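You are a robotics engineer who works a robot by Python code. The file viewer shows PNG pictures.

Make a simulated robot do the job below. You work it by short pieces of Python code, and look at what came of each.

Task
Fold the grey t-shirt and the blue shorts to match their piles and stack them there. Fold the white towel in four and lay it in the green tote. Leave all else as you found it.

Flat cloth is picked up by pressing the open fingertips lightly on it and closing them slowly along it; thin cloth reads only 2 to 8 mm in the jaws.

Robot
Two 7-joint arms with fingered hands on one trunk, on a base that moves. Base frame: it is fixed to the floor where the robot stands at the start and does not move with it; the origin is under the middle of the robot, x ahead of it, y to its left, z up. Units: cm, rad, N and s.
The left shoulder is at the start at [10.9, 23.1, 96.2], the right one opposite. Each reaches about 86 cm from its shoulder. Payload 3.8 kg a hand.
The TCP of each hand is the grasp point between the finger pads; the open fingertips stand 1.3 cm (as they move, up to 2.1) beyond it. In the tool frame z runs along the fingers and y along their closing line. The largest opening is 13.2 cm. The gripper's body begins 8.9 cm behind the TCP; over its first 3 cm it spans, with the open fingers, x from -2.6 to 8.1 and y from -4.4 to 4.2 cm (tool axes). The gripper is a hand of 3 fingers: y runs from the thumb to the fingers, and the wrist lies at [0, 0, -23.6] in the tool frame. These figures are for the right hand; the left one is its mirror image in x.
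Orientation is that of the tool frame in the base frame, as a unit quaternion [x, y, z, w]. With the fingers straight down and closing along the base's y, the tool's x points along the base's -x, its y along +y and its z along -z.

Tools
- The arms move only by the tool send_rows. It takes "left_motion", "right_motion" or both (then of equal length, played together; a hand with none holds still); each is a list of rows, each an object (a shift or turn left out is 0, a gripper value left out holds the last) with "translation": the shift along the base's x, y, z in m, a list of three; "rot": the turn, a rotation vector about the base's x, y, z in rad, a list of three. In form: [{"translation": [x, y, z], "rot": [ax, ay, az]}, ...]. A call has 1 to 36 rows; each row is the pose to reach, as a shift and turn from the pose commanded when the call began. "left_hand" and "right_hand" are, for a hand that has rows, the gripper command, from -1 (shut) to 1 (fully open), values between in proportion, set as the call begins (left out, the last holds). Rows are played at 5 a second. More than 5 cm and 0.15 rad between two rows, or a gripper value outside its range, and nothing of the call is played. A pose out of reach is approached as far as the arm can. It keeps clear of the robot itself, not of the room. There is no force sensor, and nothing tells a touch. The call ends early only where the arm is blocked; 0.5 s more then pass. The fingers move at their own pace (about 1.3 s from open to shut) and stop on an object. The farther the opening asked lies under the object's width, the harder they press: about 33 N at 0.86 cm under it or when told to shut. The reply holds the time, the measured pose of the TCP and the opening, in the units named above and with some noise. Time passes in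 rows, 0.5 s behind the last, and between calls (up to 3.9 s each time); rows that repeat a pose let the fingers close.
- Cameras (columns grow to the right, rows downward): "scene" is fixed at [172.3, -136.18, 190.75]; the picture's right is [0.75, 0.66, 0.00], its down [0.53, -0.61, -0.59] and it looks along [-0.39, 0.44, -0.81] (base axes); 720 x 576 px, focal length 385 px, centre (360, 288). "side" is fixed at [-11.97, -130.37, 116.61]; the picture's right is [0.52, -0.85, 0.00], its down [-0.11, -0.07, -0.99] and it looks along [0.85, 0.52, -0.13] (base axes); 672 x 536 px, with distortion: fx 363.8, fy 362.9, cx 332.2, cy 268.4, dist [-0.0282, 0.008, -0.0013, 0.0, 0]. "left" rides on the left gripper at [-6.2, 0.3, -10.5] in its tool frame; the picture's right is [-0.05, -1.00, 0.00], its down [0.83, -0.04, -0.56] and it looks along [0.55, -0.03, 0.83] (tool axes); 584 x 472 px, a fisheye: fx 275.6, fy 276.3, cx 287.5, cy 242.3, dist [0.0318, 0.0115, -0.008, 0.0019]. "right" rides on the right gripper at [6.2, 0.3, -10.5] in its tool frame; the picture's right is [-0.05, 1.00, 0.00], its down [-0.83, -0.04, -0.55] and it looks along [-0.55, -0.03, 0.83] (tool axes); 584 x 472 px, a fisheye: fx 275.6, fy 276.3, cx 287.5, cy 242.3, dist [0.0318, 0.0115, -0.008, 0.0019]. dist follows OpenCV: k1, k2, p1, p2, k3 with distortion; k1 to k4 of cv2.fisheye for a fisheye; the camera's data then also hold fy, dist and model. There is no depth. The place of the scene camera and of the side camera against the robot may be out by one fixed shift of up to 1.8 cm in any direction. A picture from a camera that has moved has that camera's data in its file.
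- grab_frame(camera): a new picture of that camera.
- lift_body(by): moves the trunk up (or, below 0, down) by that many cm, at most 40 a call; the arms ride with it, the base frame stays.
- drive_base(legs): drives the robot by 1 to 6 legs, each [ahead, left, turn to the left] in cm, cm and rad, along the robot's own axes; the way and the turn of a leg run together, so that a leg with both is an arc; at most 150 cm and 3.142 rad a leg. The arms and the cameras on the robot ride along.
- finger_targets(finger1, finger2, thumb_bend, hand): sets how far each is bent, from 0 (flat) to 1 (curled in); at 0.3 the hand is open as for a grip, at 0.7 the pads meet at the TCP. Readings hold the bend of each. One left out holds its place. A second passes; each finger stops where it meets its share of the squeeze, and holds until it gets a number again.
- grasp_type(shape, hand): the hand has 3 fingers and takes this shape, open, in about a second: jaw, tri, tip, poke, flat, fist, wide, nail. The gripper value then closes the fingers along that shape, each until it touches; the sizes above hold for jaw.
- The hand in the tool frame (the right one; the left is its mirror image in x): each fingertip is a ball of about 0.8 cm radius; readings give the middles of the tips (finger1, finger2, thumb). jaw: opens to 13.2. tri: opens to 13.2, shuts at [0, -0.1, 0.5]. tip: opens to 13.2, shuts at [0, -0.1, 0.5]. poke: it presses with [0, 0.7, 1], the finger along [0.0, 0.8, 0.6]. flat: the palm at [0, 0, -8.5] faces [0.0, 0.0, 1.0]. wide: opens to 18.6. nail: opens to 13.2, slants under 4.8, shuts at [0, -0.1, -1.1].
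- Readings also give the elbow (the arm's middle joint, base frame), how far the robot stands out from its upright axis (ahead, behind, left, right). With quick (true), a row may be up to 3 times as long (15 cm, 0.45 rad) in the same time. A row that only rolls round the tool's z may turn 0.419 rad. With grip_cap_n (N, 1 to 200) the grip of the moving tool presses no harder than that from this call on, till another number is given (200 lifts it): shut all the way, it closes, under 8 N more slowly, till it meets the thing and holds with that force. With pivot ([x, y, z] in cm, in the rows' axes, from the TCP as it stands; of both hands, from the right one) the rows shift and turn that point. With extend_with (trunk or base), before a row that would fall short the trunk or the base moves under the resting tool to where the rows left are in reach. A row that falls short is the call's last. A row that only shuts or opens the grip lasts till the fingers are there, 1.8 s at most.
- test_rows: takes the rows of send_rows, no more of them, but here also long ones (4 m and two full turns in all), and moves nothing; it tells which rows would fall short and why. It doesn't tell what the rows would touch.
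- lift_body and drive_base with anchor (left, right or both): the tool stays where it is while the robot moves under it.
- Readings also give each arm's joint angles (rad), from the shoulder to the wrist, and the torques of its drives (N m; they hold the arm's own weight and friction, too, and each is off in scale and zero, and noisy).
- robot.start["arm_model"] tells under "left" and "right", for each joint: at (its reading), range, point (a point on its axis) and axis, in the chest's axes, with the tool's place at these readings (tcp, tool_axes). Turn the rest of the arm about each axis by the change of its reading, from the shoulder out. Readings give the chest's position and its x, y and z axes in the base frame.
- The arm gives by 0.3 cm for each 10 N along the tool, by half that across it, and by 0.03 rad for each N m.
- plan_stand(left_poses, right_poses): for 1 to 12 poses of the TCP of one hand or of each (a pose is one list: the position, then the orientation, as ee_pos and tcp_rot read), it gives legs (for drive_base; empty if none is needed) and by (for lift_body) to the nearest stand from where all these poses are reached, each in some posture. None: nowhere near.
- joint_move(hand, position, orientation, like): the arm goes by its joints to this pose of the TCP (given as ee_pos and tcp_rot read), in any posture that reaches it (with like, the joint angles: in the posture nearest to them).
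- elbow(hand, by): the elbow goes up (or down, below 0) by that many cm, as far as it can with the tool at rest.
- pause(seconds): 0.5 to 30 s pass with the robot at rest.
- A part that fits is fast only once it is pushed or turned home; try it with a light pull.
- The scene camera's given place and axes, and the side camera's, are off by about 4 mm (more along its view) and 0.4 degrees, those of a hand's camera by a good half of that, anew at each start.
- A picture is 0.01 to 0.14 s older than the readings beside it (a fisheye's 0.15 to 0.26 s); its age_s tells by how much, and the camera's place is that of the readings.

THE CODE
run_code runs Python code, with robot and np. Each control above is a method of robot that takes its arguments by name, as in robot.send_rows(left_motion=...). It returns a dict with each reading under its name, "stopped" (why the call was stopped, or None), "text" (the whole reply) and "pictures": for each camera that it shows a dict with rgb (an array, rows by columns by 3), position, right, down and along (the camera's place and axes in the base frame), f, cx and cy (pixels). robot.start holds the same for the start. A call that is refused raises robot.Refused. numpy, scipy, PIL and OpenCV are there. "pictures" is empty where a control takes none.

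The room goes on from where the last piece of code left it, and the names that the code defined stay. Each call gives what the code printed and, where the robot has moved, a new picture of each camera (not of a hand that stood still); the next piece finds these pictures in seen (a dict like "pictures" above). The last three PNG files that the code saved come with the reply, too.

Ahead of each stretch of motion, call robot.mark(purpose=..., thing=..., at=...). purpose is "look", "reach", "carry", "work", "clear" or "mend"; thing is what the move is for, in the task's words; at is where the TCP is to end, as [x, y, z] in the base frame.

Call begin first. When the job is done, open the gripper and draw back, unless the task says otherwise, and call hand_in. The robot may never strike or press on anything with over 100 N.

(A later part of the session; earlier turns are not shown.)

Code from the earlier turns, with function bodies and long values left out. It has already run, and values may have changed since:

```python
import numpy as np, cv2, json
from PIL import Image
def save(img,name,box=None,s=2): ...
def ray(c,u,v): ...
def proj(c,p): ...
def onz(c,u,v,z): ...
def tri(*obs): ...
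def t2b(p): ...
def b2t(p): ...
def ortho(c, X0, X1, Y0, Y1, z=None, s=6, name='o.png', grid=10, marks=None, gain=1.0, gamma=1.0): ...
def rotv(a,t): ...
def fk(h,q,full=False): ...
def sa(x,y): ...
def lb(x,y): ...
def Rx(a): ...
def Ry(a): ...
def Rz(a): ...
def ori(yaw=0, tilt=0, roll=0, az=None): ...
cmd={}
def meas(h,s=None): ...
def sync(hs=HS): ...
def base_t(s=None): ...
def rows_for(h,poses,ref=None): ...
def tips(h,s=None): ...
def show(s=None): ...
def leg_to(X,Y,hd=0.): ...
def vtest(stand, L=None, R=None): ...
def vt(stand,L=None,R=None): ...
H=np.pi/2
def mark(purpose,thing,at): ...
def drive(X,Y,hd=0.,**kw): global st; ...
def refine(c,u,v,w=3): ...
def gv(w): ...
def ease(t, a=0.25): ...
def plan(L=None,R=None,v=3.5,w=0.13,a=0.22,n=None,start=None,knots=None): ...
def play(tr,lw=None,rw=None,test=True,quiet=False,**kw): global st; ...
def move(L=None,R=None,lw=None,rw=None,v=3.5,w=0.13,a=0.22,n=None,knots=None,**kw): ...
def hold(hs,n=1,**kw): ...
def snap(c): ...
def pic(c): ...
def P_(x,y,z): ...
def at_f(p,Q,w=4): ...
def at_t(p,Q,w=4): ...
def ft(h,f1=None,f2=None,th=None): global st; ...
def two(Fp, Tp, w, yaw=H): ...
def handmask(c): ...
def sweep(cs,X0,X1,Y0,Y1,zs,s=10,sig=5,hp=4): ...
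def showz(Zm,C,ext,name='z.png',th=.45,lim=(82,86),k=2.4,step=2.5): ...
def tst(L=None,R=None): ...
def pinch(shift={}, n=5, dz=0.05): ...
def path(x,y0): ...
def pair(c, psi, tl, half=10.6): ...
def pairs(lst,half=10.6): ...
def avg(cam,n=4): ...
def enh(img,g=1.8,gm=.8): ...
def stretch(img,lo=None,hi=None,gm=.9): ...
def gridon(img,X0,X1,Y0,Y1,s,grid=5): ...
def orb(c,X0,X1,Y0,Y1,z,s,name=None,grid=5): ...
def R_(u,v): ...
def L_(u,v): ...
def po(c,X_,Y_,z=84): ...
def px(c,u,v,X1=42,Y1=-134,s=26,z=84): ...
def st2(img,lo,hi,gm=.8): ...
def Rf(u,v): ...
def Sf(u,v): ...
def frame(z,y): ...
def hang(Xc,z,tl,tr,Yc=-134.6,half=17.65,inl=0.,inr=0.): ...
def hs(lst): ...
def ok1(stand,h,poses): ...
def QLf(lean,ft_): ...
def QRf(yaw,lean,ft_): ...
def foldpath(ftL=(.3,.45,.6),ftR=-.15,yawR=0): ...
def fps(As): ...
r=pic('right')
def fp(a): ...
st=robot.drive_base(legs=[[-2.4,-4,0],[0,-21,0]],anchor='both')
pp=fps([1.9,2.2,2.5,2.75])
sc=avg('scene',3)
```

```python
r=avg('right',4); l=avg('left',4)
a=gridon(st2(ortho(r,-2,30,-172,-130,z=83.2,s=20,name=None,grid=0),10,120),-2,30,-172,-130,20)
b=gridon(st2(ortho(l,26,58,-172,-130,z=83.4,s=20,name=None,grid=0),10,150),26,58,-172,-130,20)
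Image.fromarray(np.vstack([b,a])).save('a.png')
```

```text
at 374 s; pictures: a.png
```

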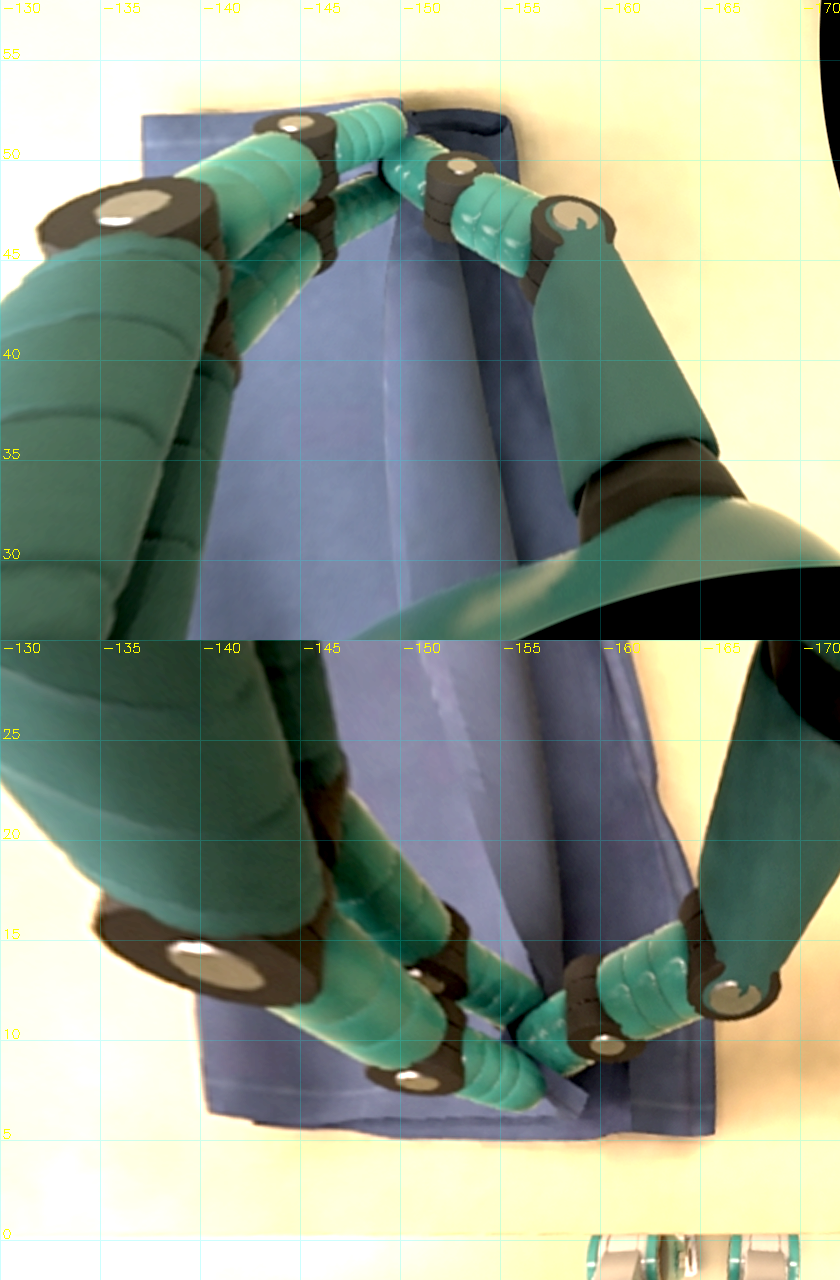

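```python
QL=QLf(.5,.4); QR=QRf(0,.55,-.25)
Lp=[(P_(50.3,-154.1,89.3),QL),(P_(50.3,-154.4,85.9),QL)]
Rp=[(P_(7.0,-164.2,89.8),QR),(P_(6.9,-164.7,85.5),QR)]
print(tst(Lp,Rp))
move(Lp,Rp,v=2.2)
r=avg('right',3); l=avg('left',3)
a=gridon(st2(ortho(r,-2,30,-172,-130,z=83.3,s=20,name=None,grid=0),10,120),-2,30,-172,-130,20)
b=gridon(st2(ortho(l,26,58,-172,-130,z=83.5,s=20,name=None,grid=0),10,150),26,58,-172,-130,20)
Image.fromarray(np.vstack([b,a])).save('a.png')
sc=avg('scene',3); orb(sc,-5,58,-172,-122,83.3,15,'b.png')
```

```text
left hand would fall short: row 2 (row 2: the arm is stretched; short by 1.2 cm and 0.0 rad; the last pose is in reach with the trunk moved by -10.0 cm; with extend_with the robot looks for a place from which the rows are in reach)
NOT PLAYED: left hand would fall short: row 6 (row 6: the arm is stretched; short by 0.7 cm and 0.0 rad; the last pose is in reach with the trunk moved by -10.0 cm; with extend_with the robot looks for a place from which the rows are in reach)
left fingertips at the last pose, as now bent (base frame): [[174.9, -130.6, 86.1], [172.7, -131.0, 85.4], [174.2, -131.7, 85.3]]
right fingertips at the last pose, as now bent (base frame): [[136.8, -158.2, 85.4], [138.8, -157.0, 84.9], [138.2, -158.4, 84.7]]
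Traceback (most recent call last):
  File "code128", line 5, in <module>
    move(Lp,Rp,v=2.2)
    ~~~~^^^^^^^^^^^^^
  File "code13", line 47, in move
    play(plan(L,R,v,w,a,n,knots=knots),lw,rw,**kw)
    ~~~~^^^^^^^^^^^^^^^^^^^^^^^^^^^^^^^^^^^^^^^^^^
  File "code13", line 35, in play
    print('NOT PLAYED:',t); raise RuntimeError('out of reach')
                            ^^^^^^^^^^^^^^^^^^^^^^^^^^^^^^^^^^
RuntimeError: out of reach
at 374 s; pictures: scene, side
```

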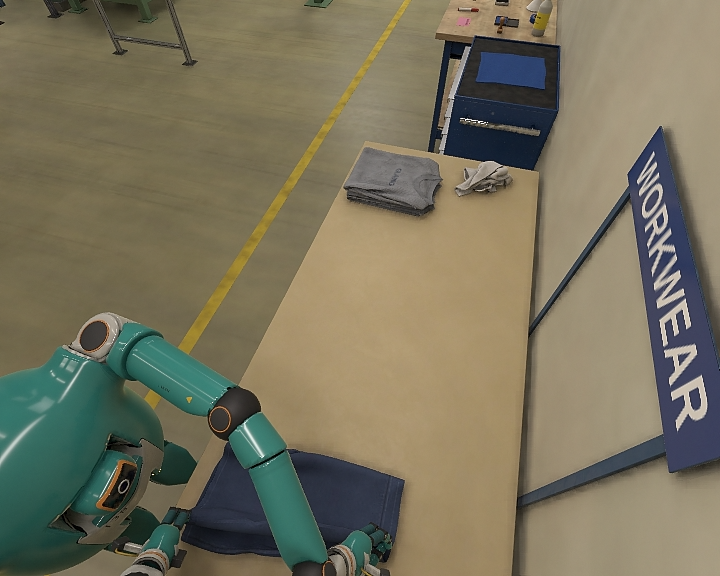

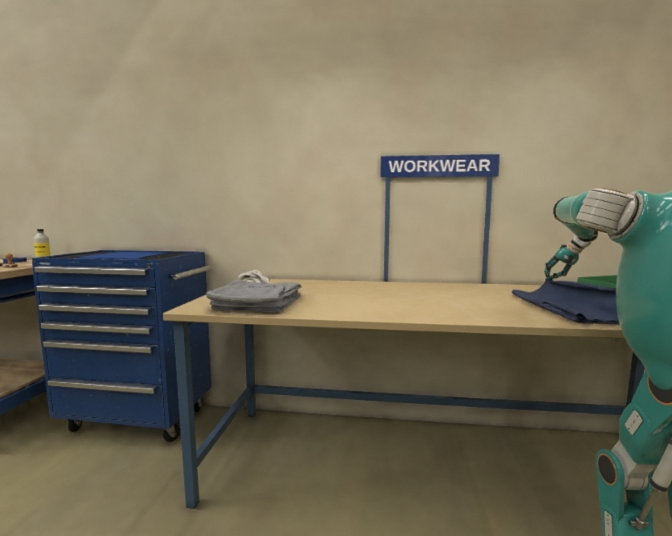

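```python
QL=QLf(.42,.52)
Lp=[(P_(50.3,-154.1,89.3),QL),(P_(50.3,-154.4,86.0),QL)]
print(tst(Lp,Rp))
move(Lp,Rp,v=2.2)
r=avg('right',3); l=avg('left',3)
a=gridon(st2(ortho(r,-2,30,-172,-130,z=83.3,s=20,name=None,grid=0),10,120),-2,30,-172,-130,20)
b=gridon(st2(ortho(l,26,58,-172,-130,z=83.5,s=20,name=None,grid=0),10,150),26,58,-172,-130,20)
Image.fromarray(np.vstack([b,a])).save('a.png')
sc=avg('scene',3); orb(sc,-5,58,-172,-122,83.3,15,'b.png')
```

```text
every row is in reach
t 376.0 stopped None base [ -17.83 -160.24    0.  ] chest z 116.52
  left p [  50.21 -154.51   86.23] err [-0.09 -0.11  0.23] rerr 0.004 w 0.01 tipz [86.42 85.33 85.56] 
     q [ 1.82  0.21 -1.92  0.78 -1.81  1.16 -0.54] tau [19.38  6.58  2.87 -3.35 -0.84  0.01 -0.08] elb [  17.89 -144.56  116.26]
  right p [   6.92 -164.65   85.48] err [ 0.02  0.05 -0.02] rerr 0.004 w 0.01 tipz [85.55 85.   84.83] 
     q [ 1.04  1.   -1.11  2.32  1.48 -1.08 -0.24] tau [ 8.58  4.74  5.56  4.93  0.5   0.18 -0.05] elb [   7.34 -206.05  105.56]
at 376 s; pictures: scene, right, left, side, a.png, b.png
```

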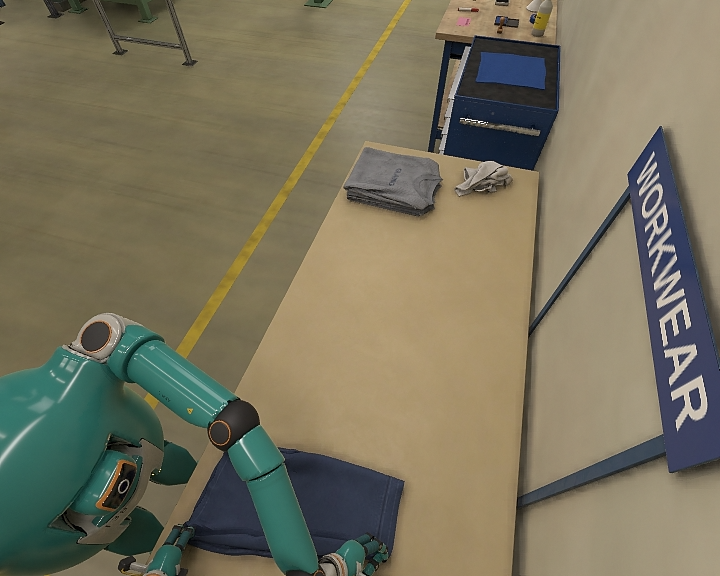

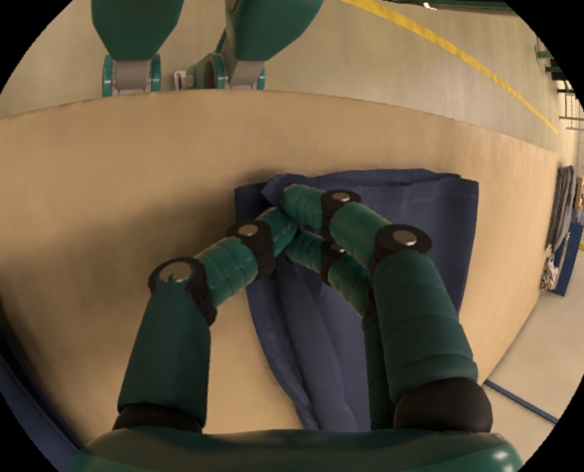

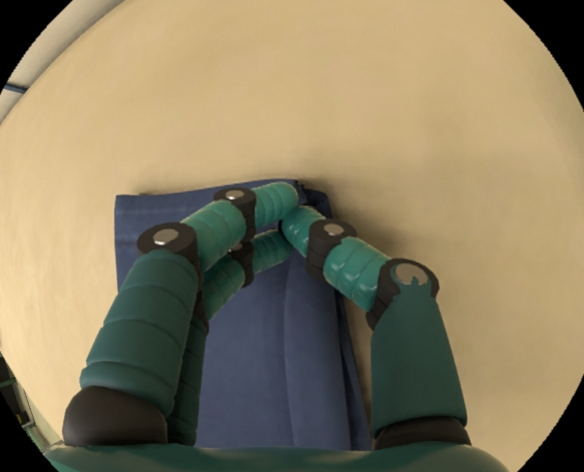

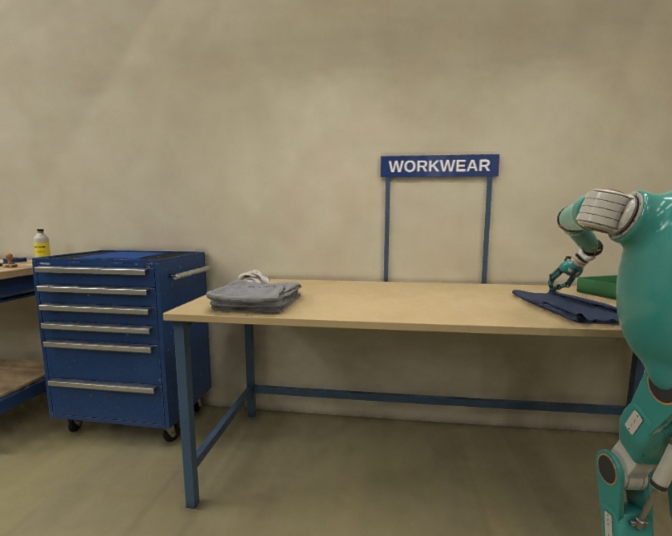

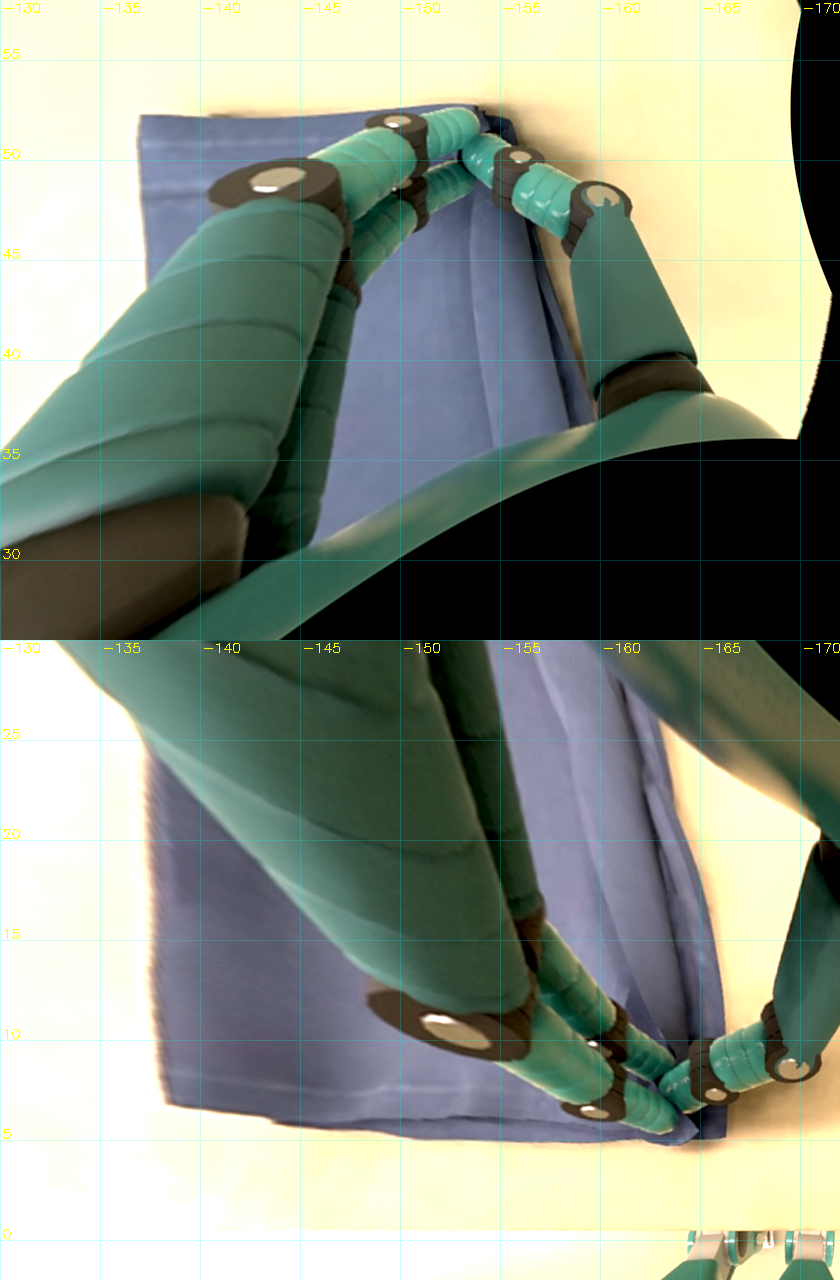

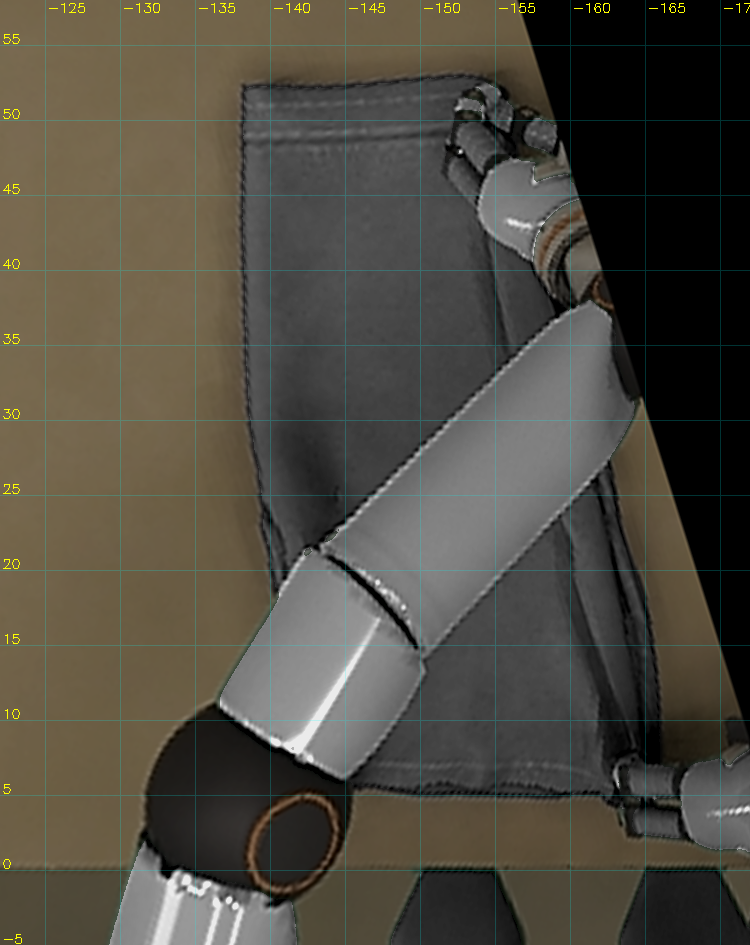

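```python
mark('clear','blue shorts',(7,-166,92))
move([(cmd['left'][0]+P_(0,-.5,.5),QL)],[(cmd['right'][0]+P_(0,-.5,.5),QR)],lw=3.5,rw=3.5,n=3,quiet=True)
Lp=[(P_(49,-156,90),QLf(.35,.5)),(P_(40,-149,97),ori(.6,.25,az=.3)),(P_(26,-139,94),ori(H,0))]
Rp=[(P_(7.5,-166.5,90),QRf(0,.45,-.25)),(P_(15,-167,96),ori(.6,.15,az=H)),(P_(26,-162,94),ori(H,0))]
print(tst(Lp,Rp))
mark('reach','blue shorts',(26,-150,94))
move(Lp,Rp)
r=avg('right',3); l=avg('left',3); l_s6,r_s6=l,r
a=gridon(st2(ortho(r,0,56,-172,-130,z=83.4,s=16,name=None,grid=0),10,120),0,56,-172,-130,16)
b=gridon(st2(ortho(l,0,56,-172,-130,z=83.4,s=16,name=None,grid=0),10,150),0,56,-172,-130,16)
Image.fromarray(np.hstack([b,a])).save('a.png')
sc=avg('scene',3); orb(sc,-5,58,-172,-122,83.3,15,'b.png')
```

```text
every row is in reach
t 381.8 stopped None base [ -17.83 -160.24    0.  ] chest z 116.66
  left p [  26.01 -139.02   94.1 ] err [ 0.01 -0.02  0.1 ] rerr 0.003 w 3.62 tipz [93.61 93.7  93.71] 
     q [ 1.95  1.22 -1.79  1.96 -1.36  1.2   1.05] tau [12.62  2.52  6.48 -1.46  0.07  0.12 -0.17] elb [   9.53 -116.13  127.89]
  right p [  25.91 -162.08   93.85] err [-0.09 -0.08 -0.15] rerr 0.006 w 3.57 tipz [93.35 93.33 93.43] 
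     q [ 1.62  0.63 -1.19  1.71  1.51 -1.62 -1.74] tau [14.9   4.29  8.09  2.34 -0.17 -0.06  0.  ] elb [  18.28 -190.9   115.98]
at 382 s; pictures: scene, right, left, side, a.png, b.png
```

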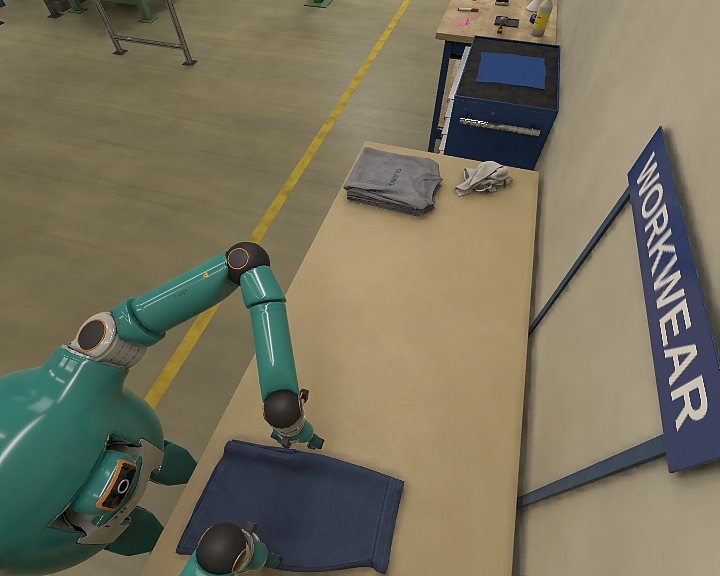

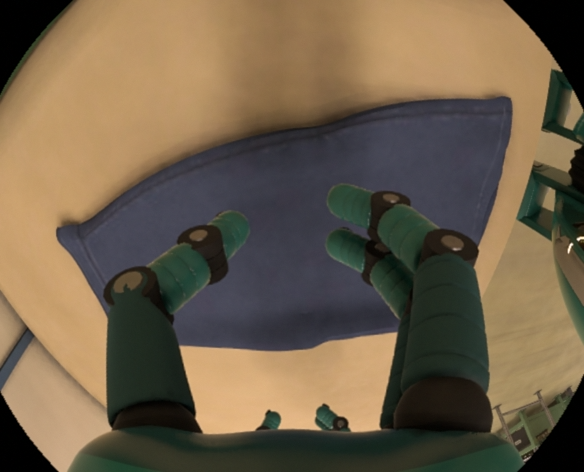

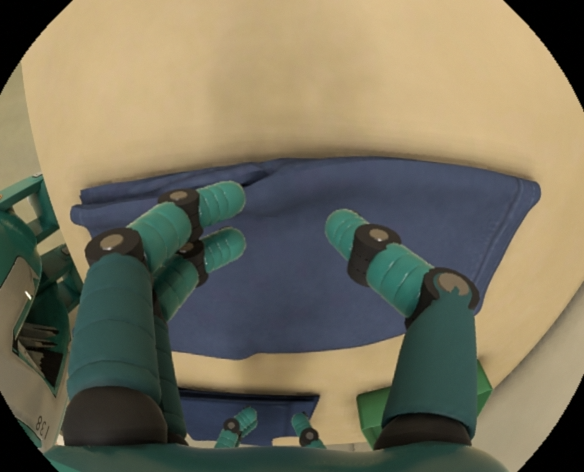

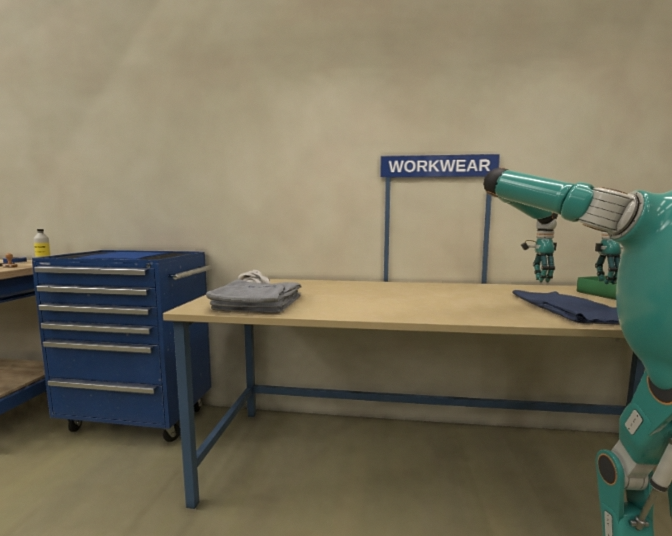

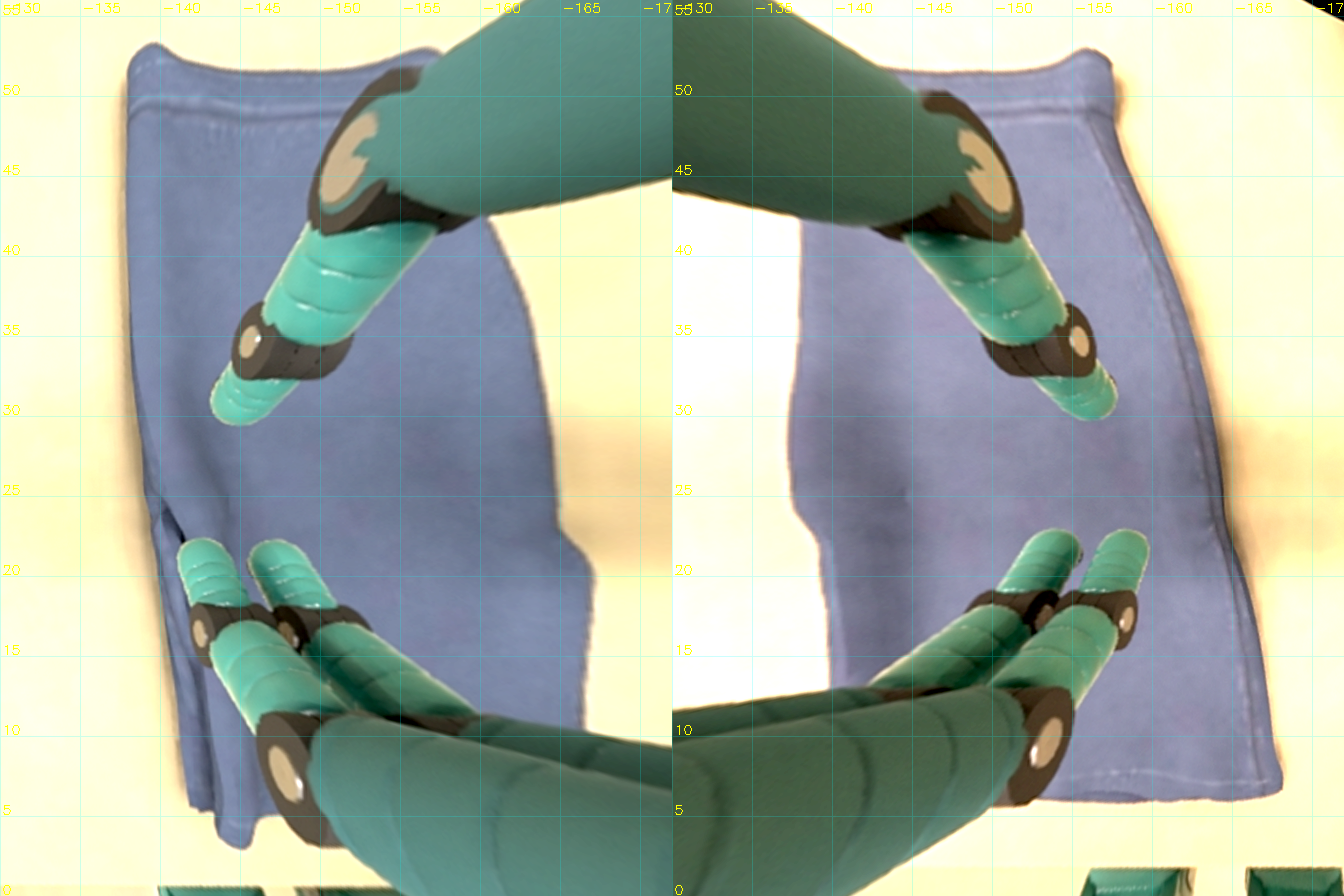

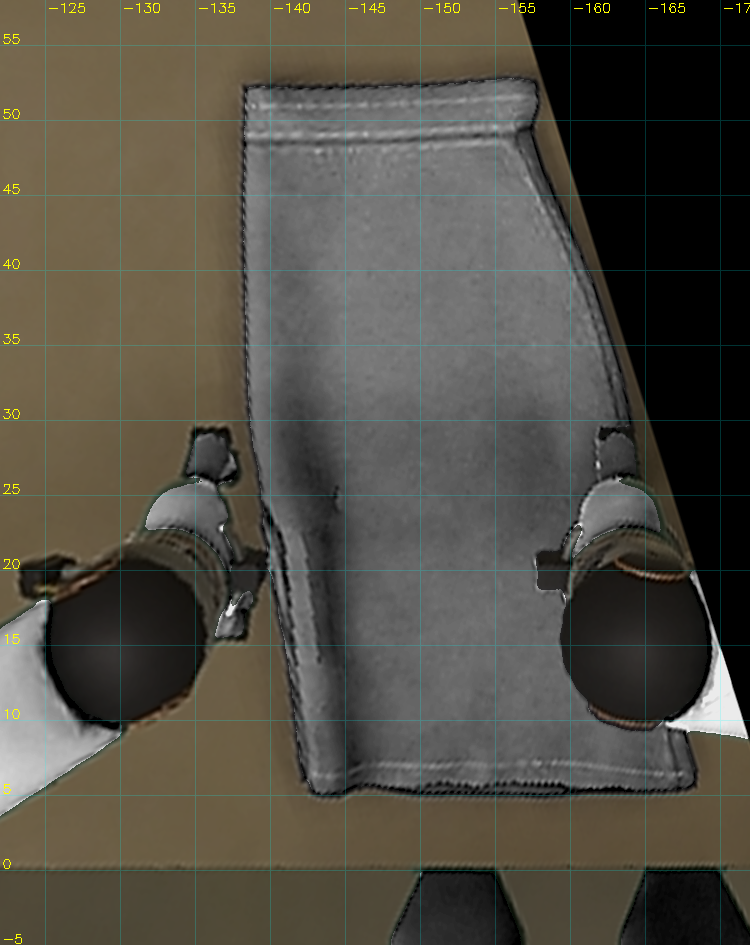

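```python
l=avg('left',8); r=avg('right',8)
save(st2(l['rgb'],20,130),'a.png',(60,140,340,290),5)
save(st2(r['rgb'],20,110),'b.png',(280,70,530,370),4)
save(st2(avg('side',8)['rgb'],10,110),'c.png',(505,275,625,335),10)
```

```text
at 382 s; pictures: a.png, b.png, c.png
```

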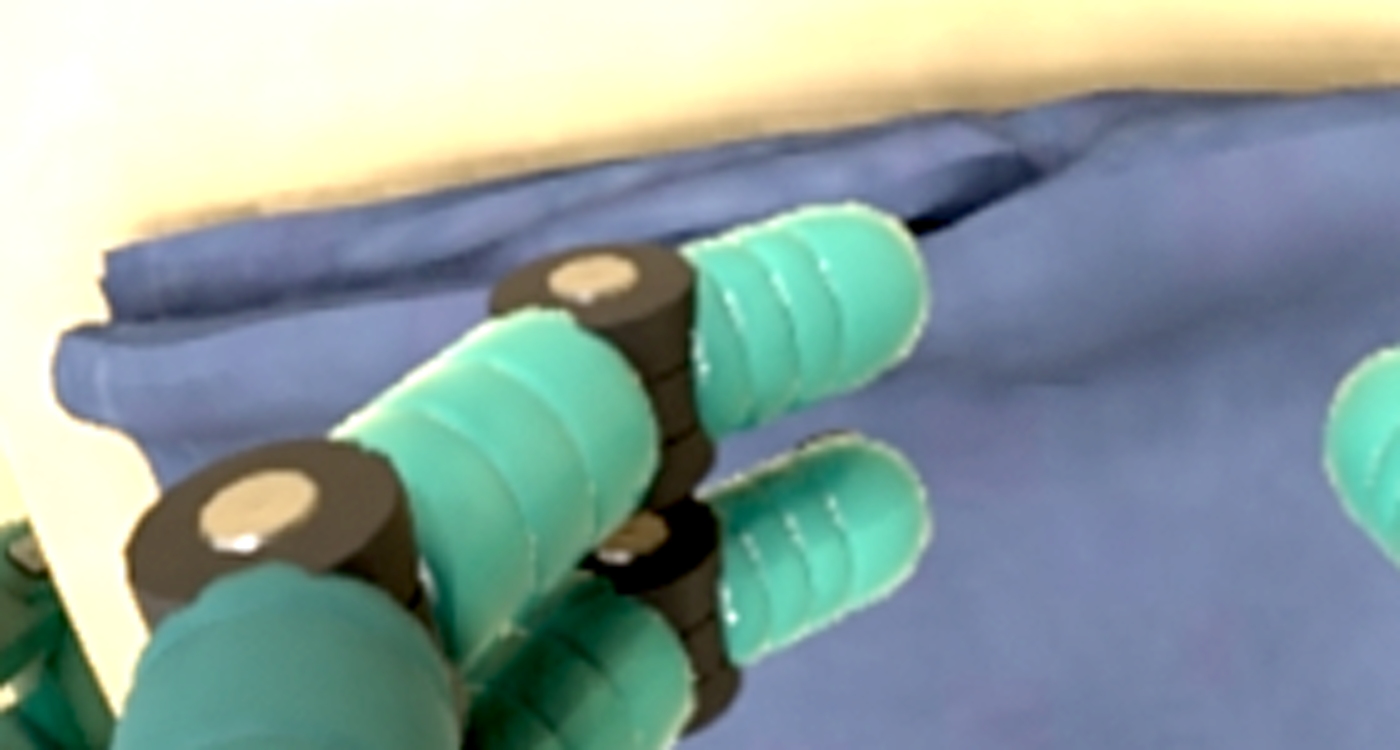

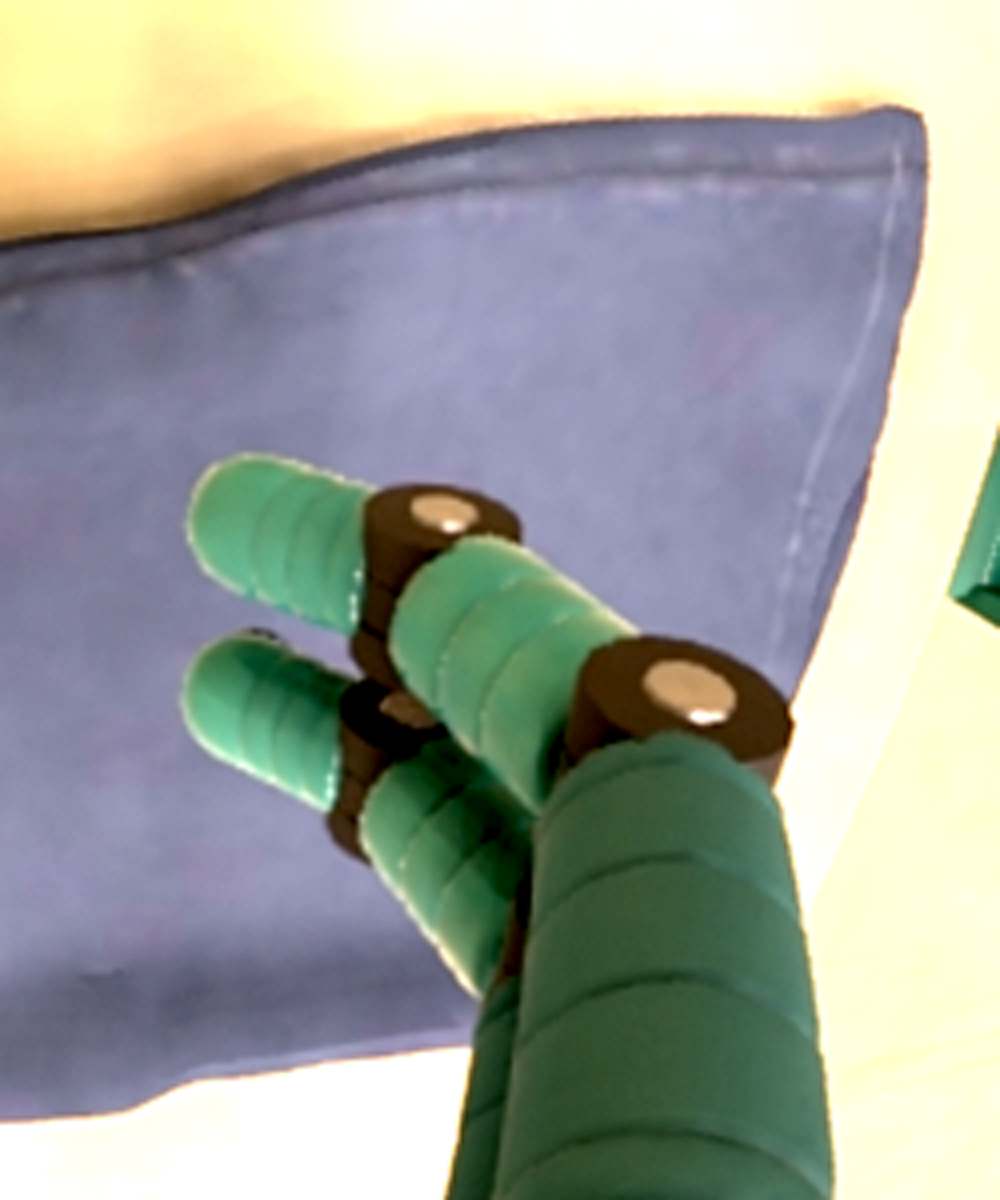

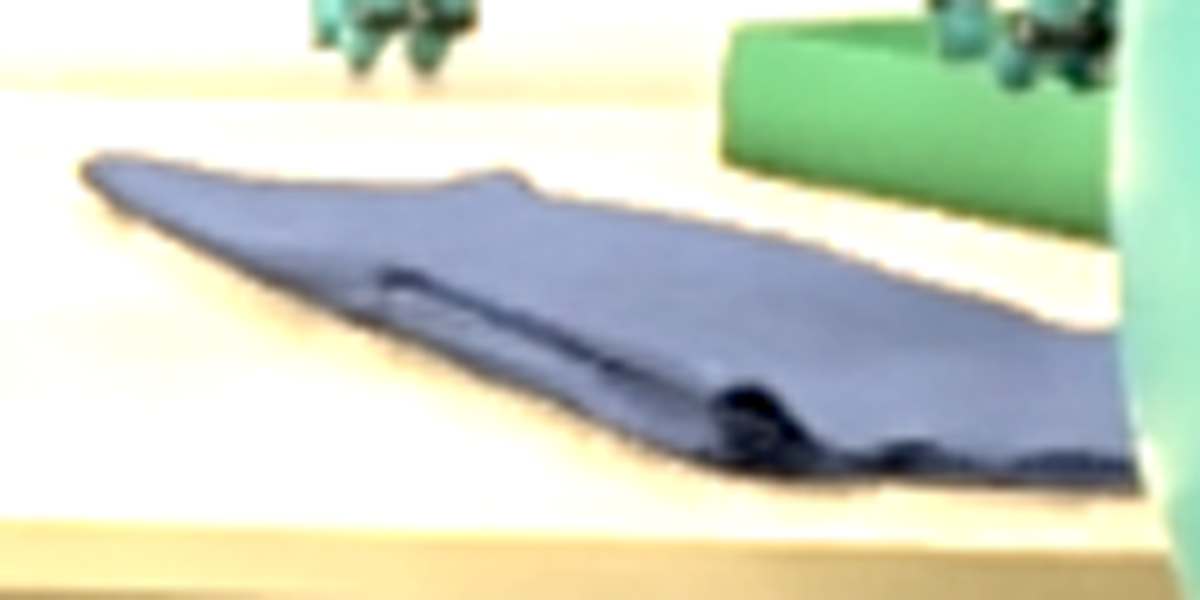

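```python
Q=ori(H,0)
mark('reach','blue shorts',(25.4,-151.5,83.6))
move([(P_(25.4,-143.3,88),Q),(P_(25.4,-143.3,83.6),Q)],[(P_(25.5,-159.6,88),Q),(P_(25.5,-159.6,83.6),Q)],lw=4.4,rw=4.4,v=2.2)
Image.fromarray(np.hstack([st2(pic('left')['rgb'],10,150),st2(pic('right')['rgb'],10,130)])).resize((1752,708)).save('b.png')
```

```text
t 383.7 stopped None base [ -17.83 -160.24    0.  ] chest z 116.71
  left p [  25.41 -143.35   83.83] err [ 0.01 -0.05  0.23] rerr 0.003 w 4.46 tipz [83.35 83.31 83.45] 
     q [ 1.79  1.01 -1.86  1.9  -1.54  1.03  1.22] tau [13.01  3.52  4.89 -0.64 -0.05 -0.14 -0.13] elb [  14.24 -120.43  122.82]
  right p [  25.52 -159.5    83.86] err [0.02 0.1  0.26] rerr 0.006 w 4.46 tipz [83.34 83.37 83.52] 
     q [ 1.51  0.51 -1.32  1.61  1.36 -1.47 -1.73] tau [12.06  2.87  5.57  1.78 -0.21  0.35  0.  ] elb [  17.63 -188.43  110.8 ]
at 384 s; pictures: scene, right, left, side, b.png
```

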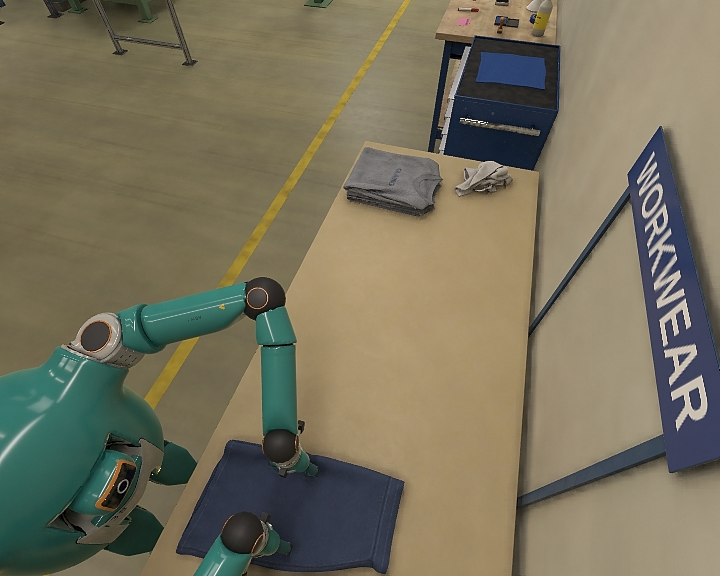

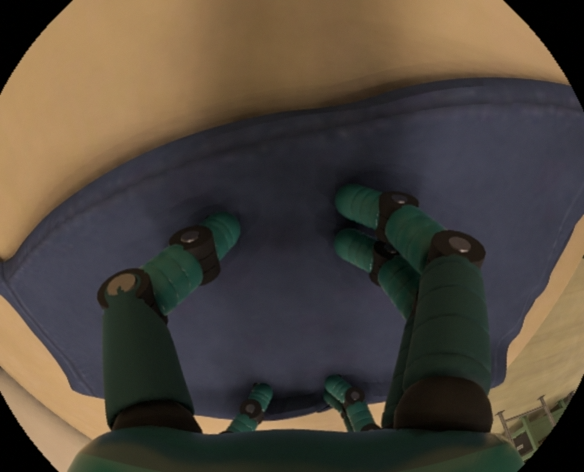

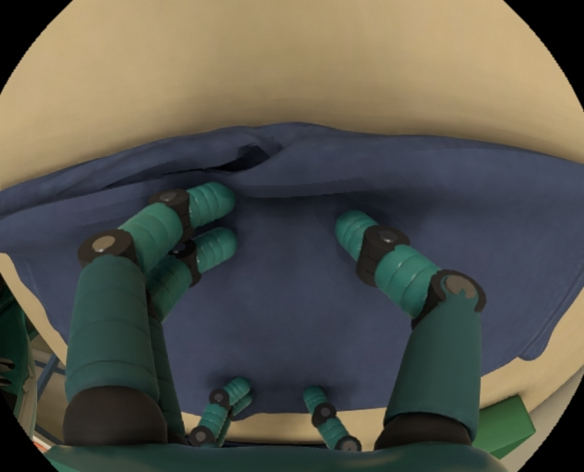

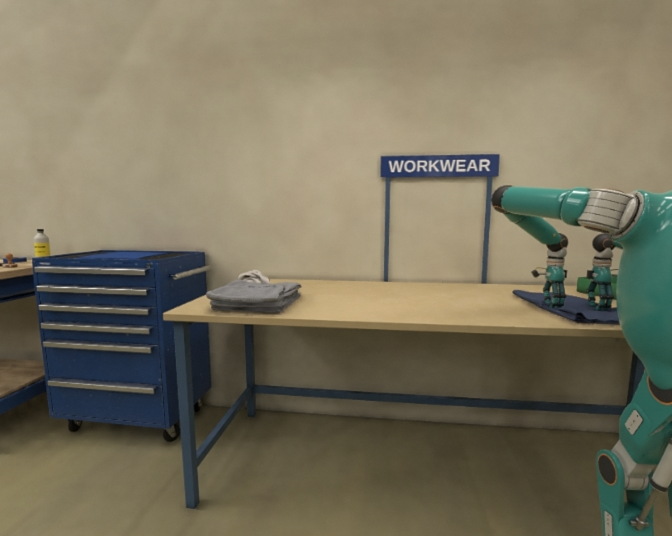

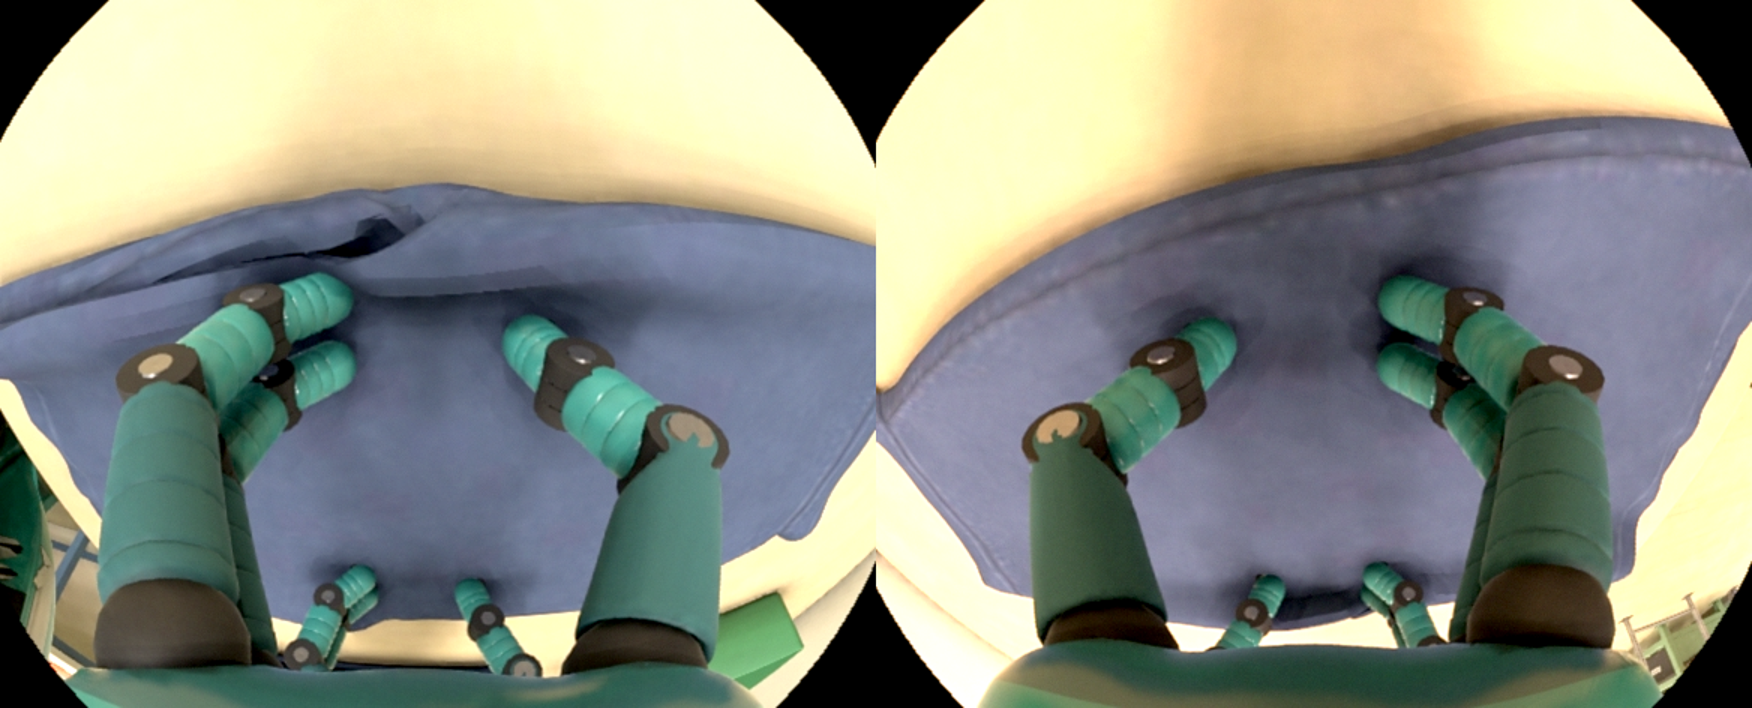

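```python
pinch({'left':(0,0,0),'right':(0,0,0)},n=7,dz=0.1)
Image.fromarray(np.hstack([st2(pic('left')['rgb'],10,150),st2(pic('right')['rgb'],10,130)])).resize((1752,708)).save('a.png')
mark('work','blue shorts',(25.4,-151.5,92))
move([(P_(25.4,-143.2,91),Q)],[(P_(25.5,-159.7,91),Q)],v=2,quiet=True)
print(st['left_width'],st['right_width'])
Image.fromarray(np.hstack([st2(pic('left')['rgb'],10,150),st2(pic('right')['rgb'],10,130)])).resize((1752,708)).save('b.png')
save(st2(pic('side')['rgb'],10,110),'c.png',(505,255,625,335),10)
```

```text
[0.92, 0.71]
t 386.4 stopped None base [ -17.83 -160.24    0.  ] chest z 116.69
  left p [  25.37 -143.42   83.92] err [-0.03 -0.12  0.22] rerr 0.005 w 0.0 tipz [83.27 83.36 83.37] 
     q [ 1.8   1.01 -1.86  1.9  -1.54  1.03  1.22] tau [13.08  3.84  4.66 -0.81 -0.3  -0.06 -0.05] elb [  14.09 -120.25  122.82]
  right p [  25.4  -159.55   83.82] err [-0.1   0.05  0.12] rerr 0.006 w 0.04 tipz [83.24 83.24 83.32] 
     q [ 1.51  0.51 -1.32  1.62  1.36 -1.47 -1.73] tau [11.92  5.03  5.79  1.   -0.91  0.08  0.04] elb [  17.75 -188.41  111.09]
0.0 0.01
at 389 s; pictures: scene, right, left, side, a.png, b.png, c.png
```

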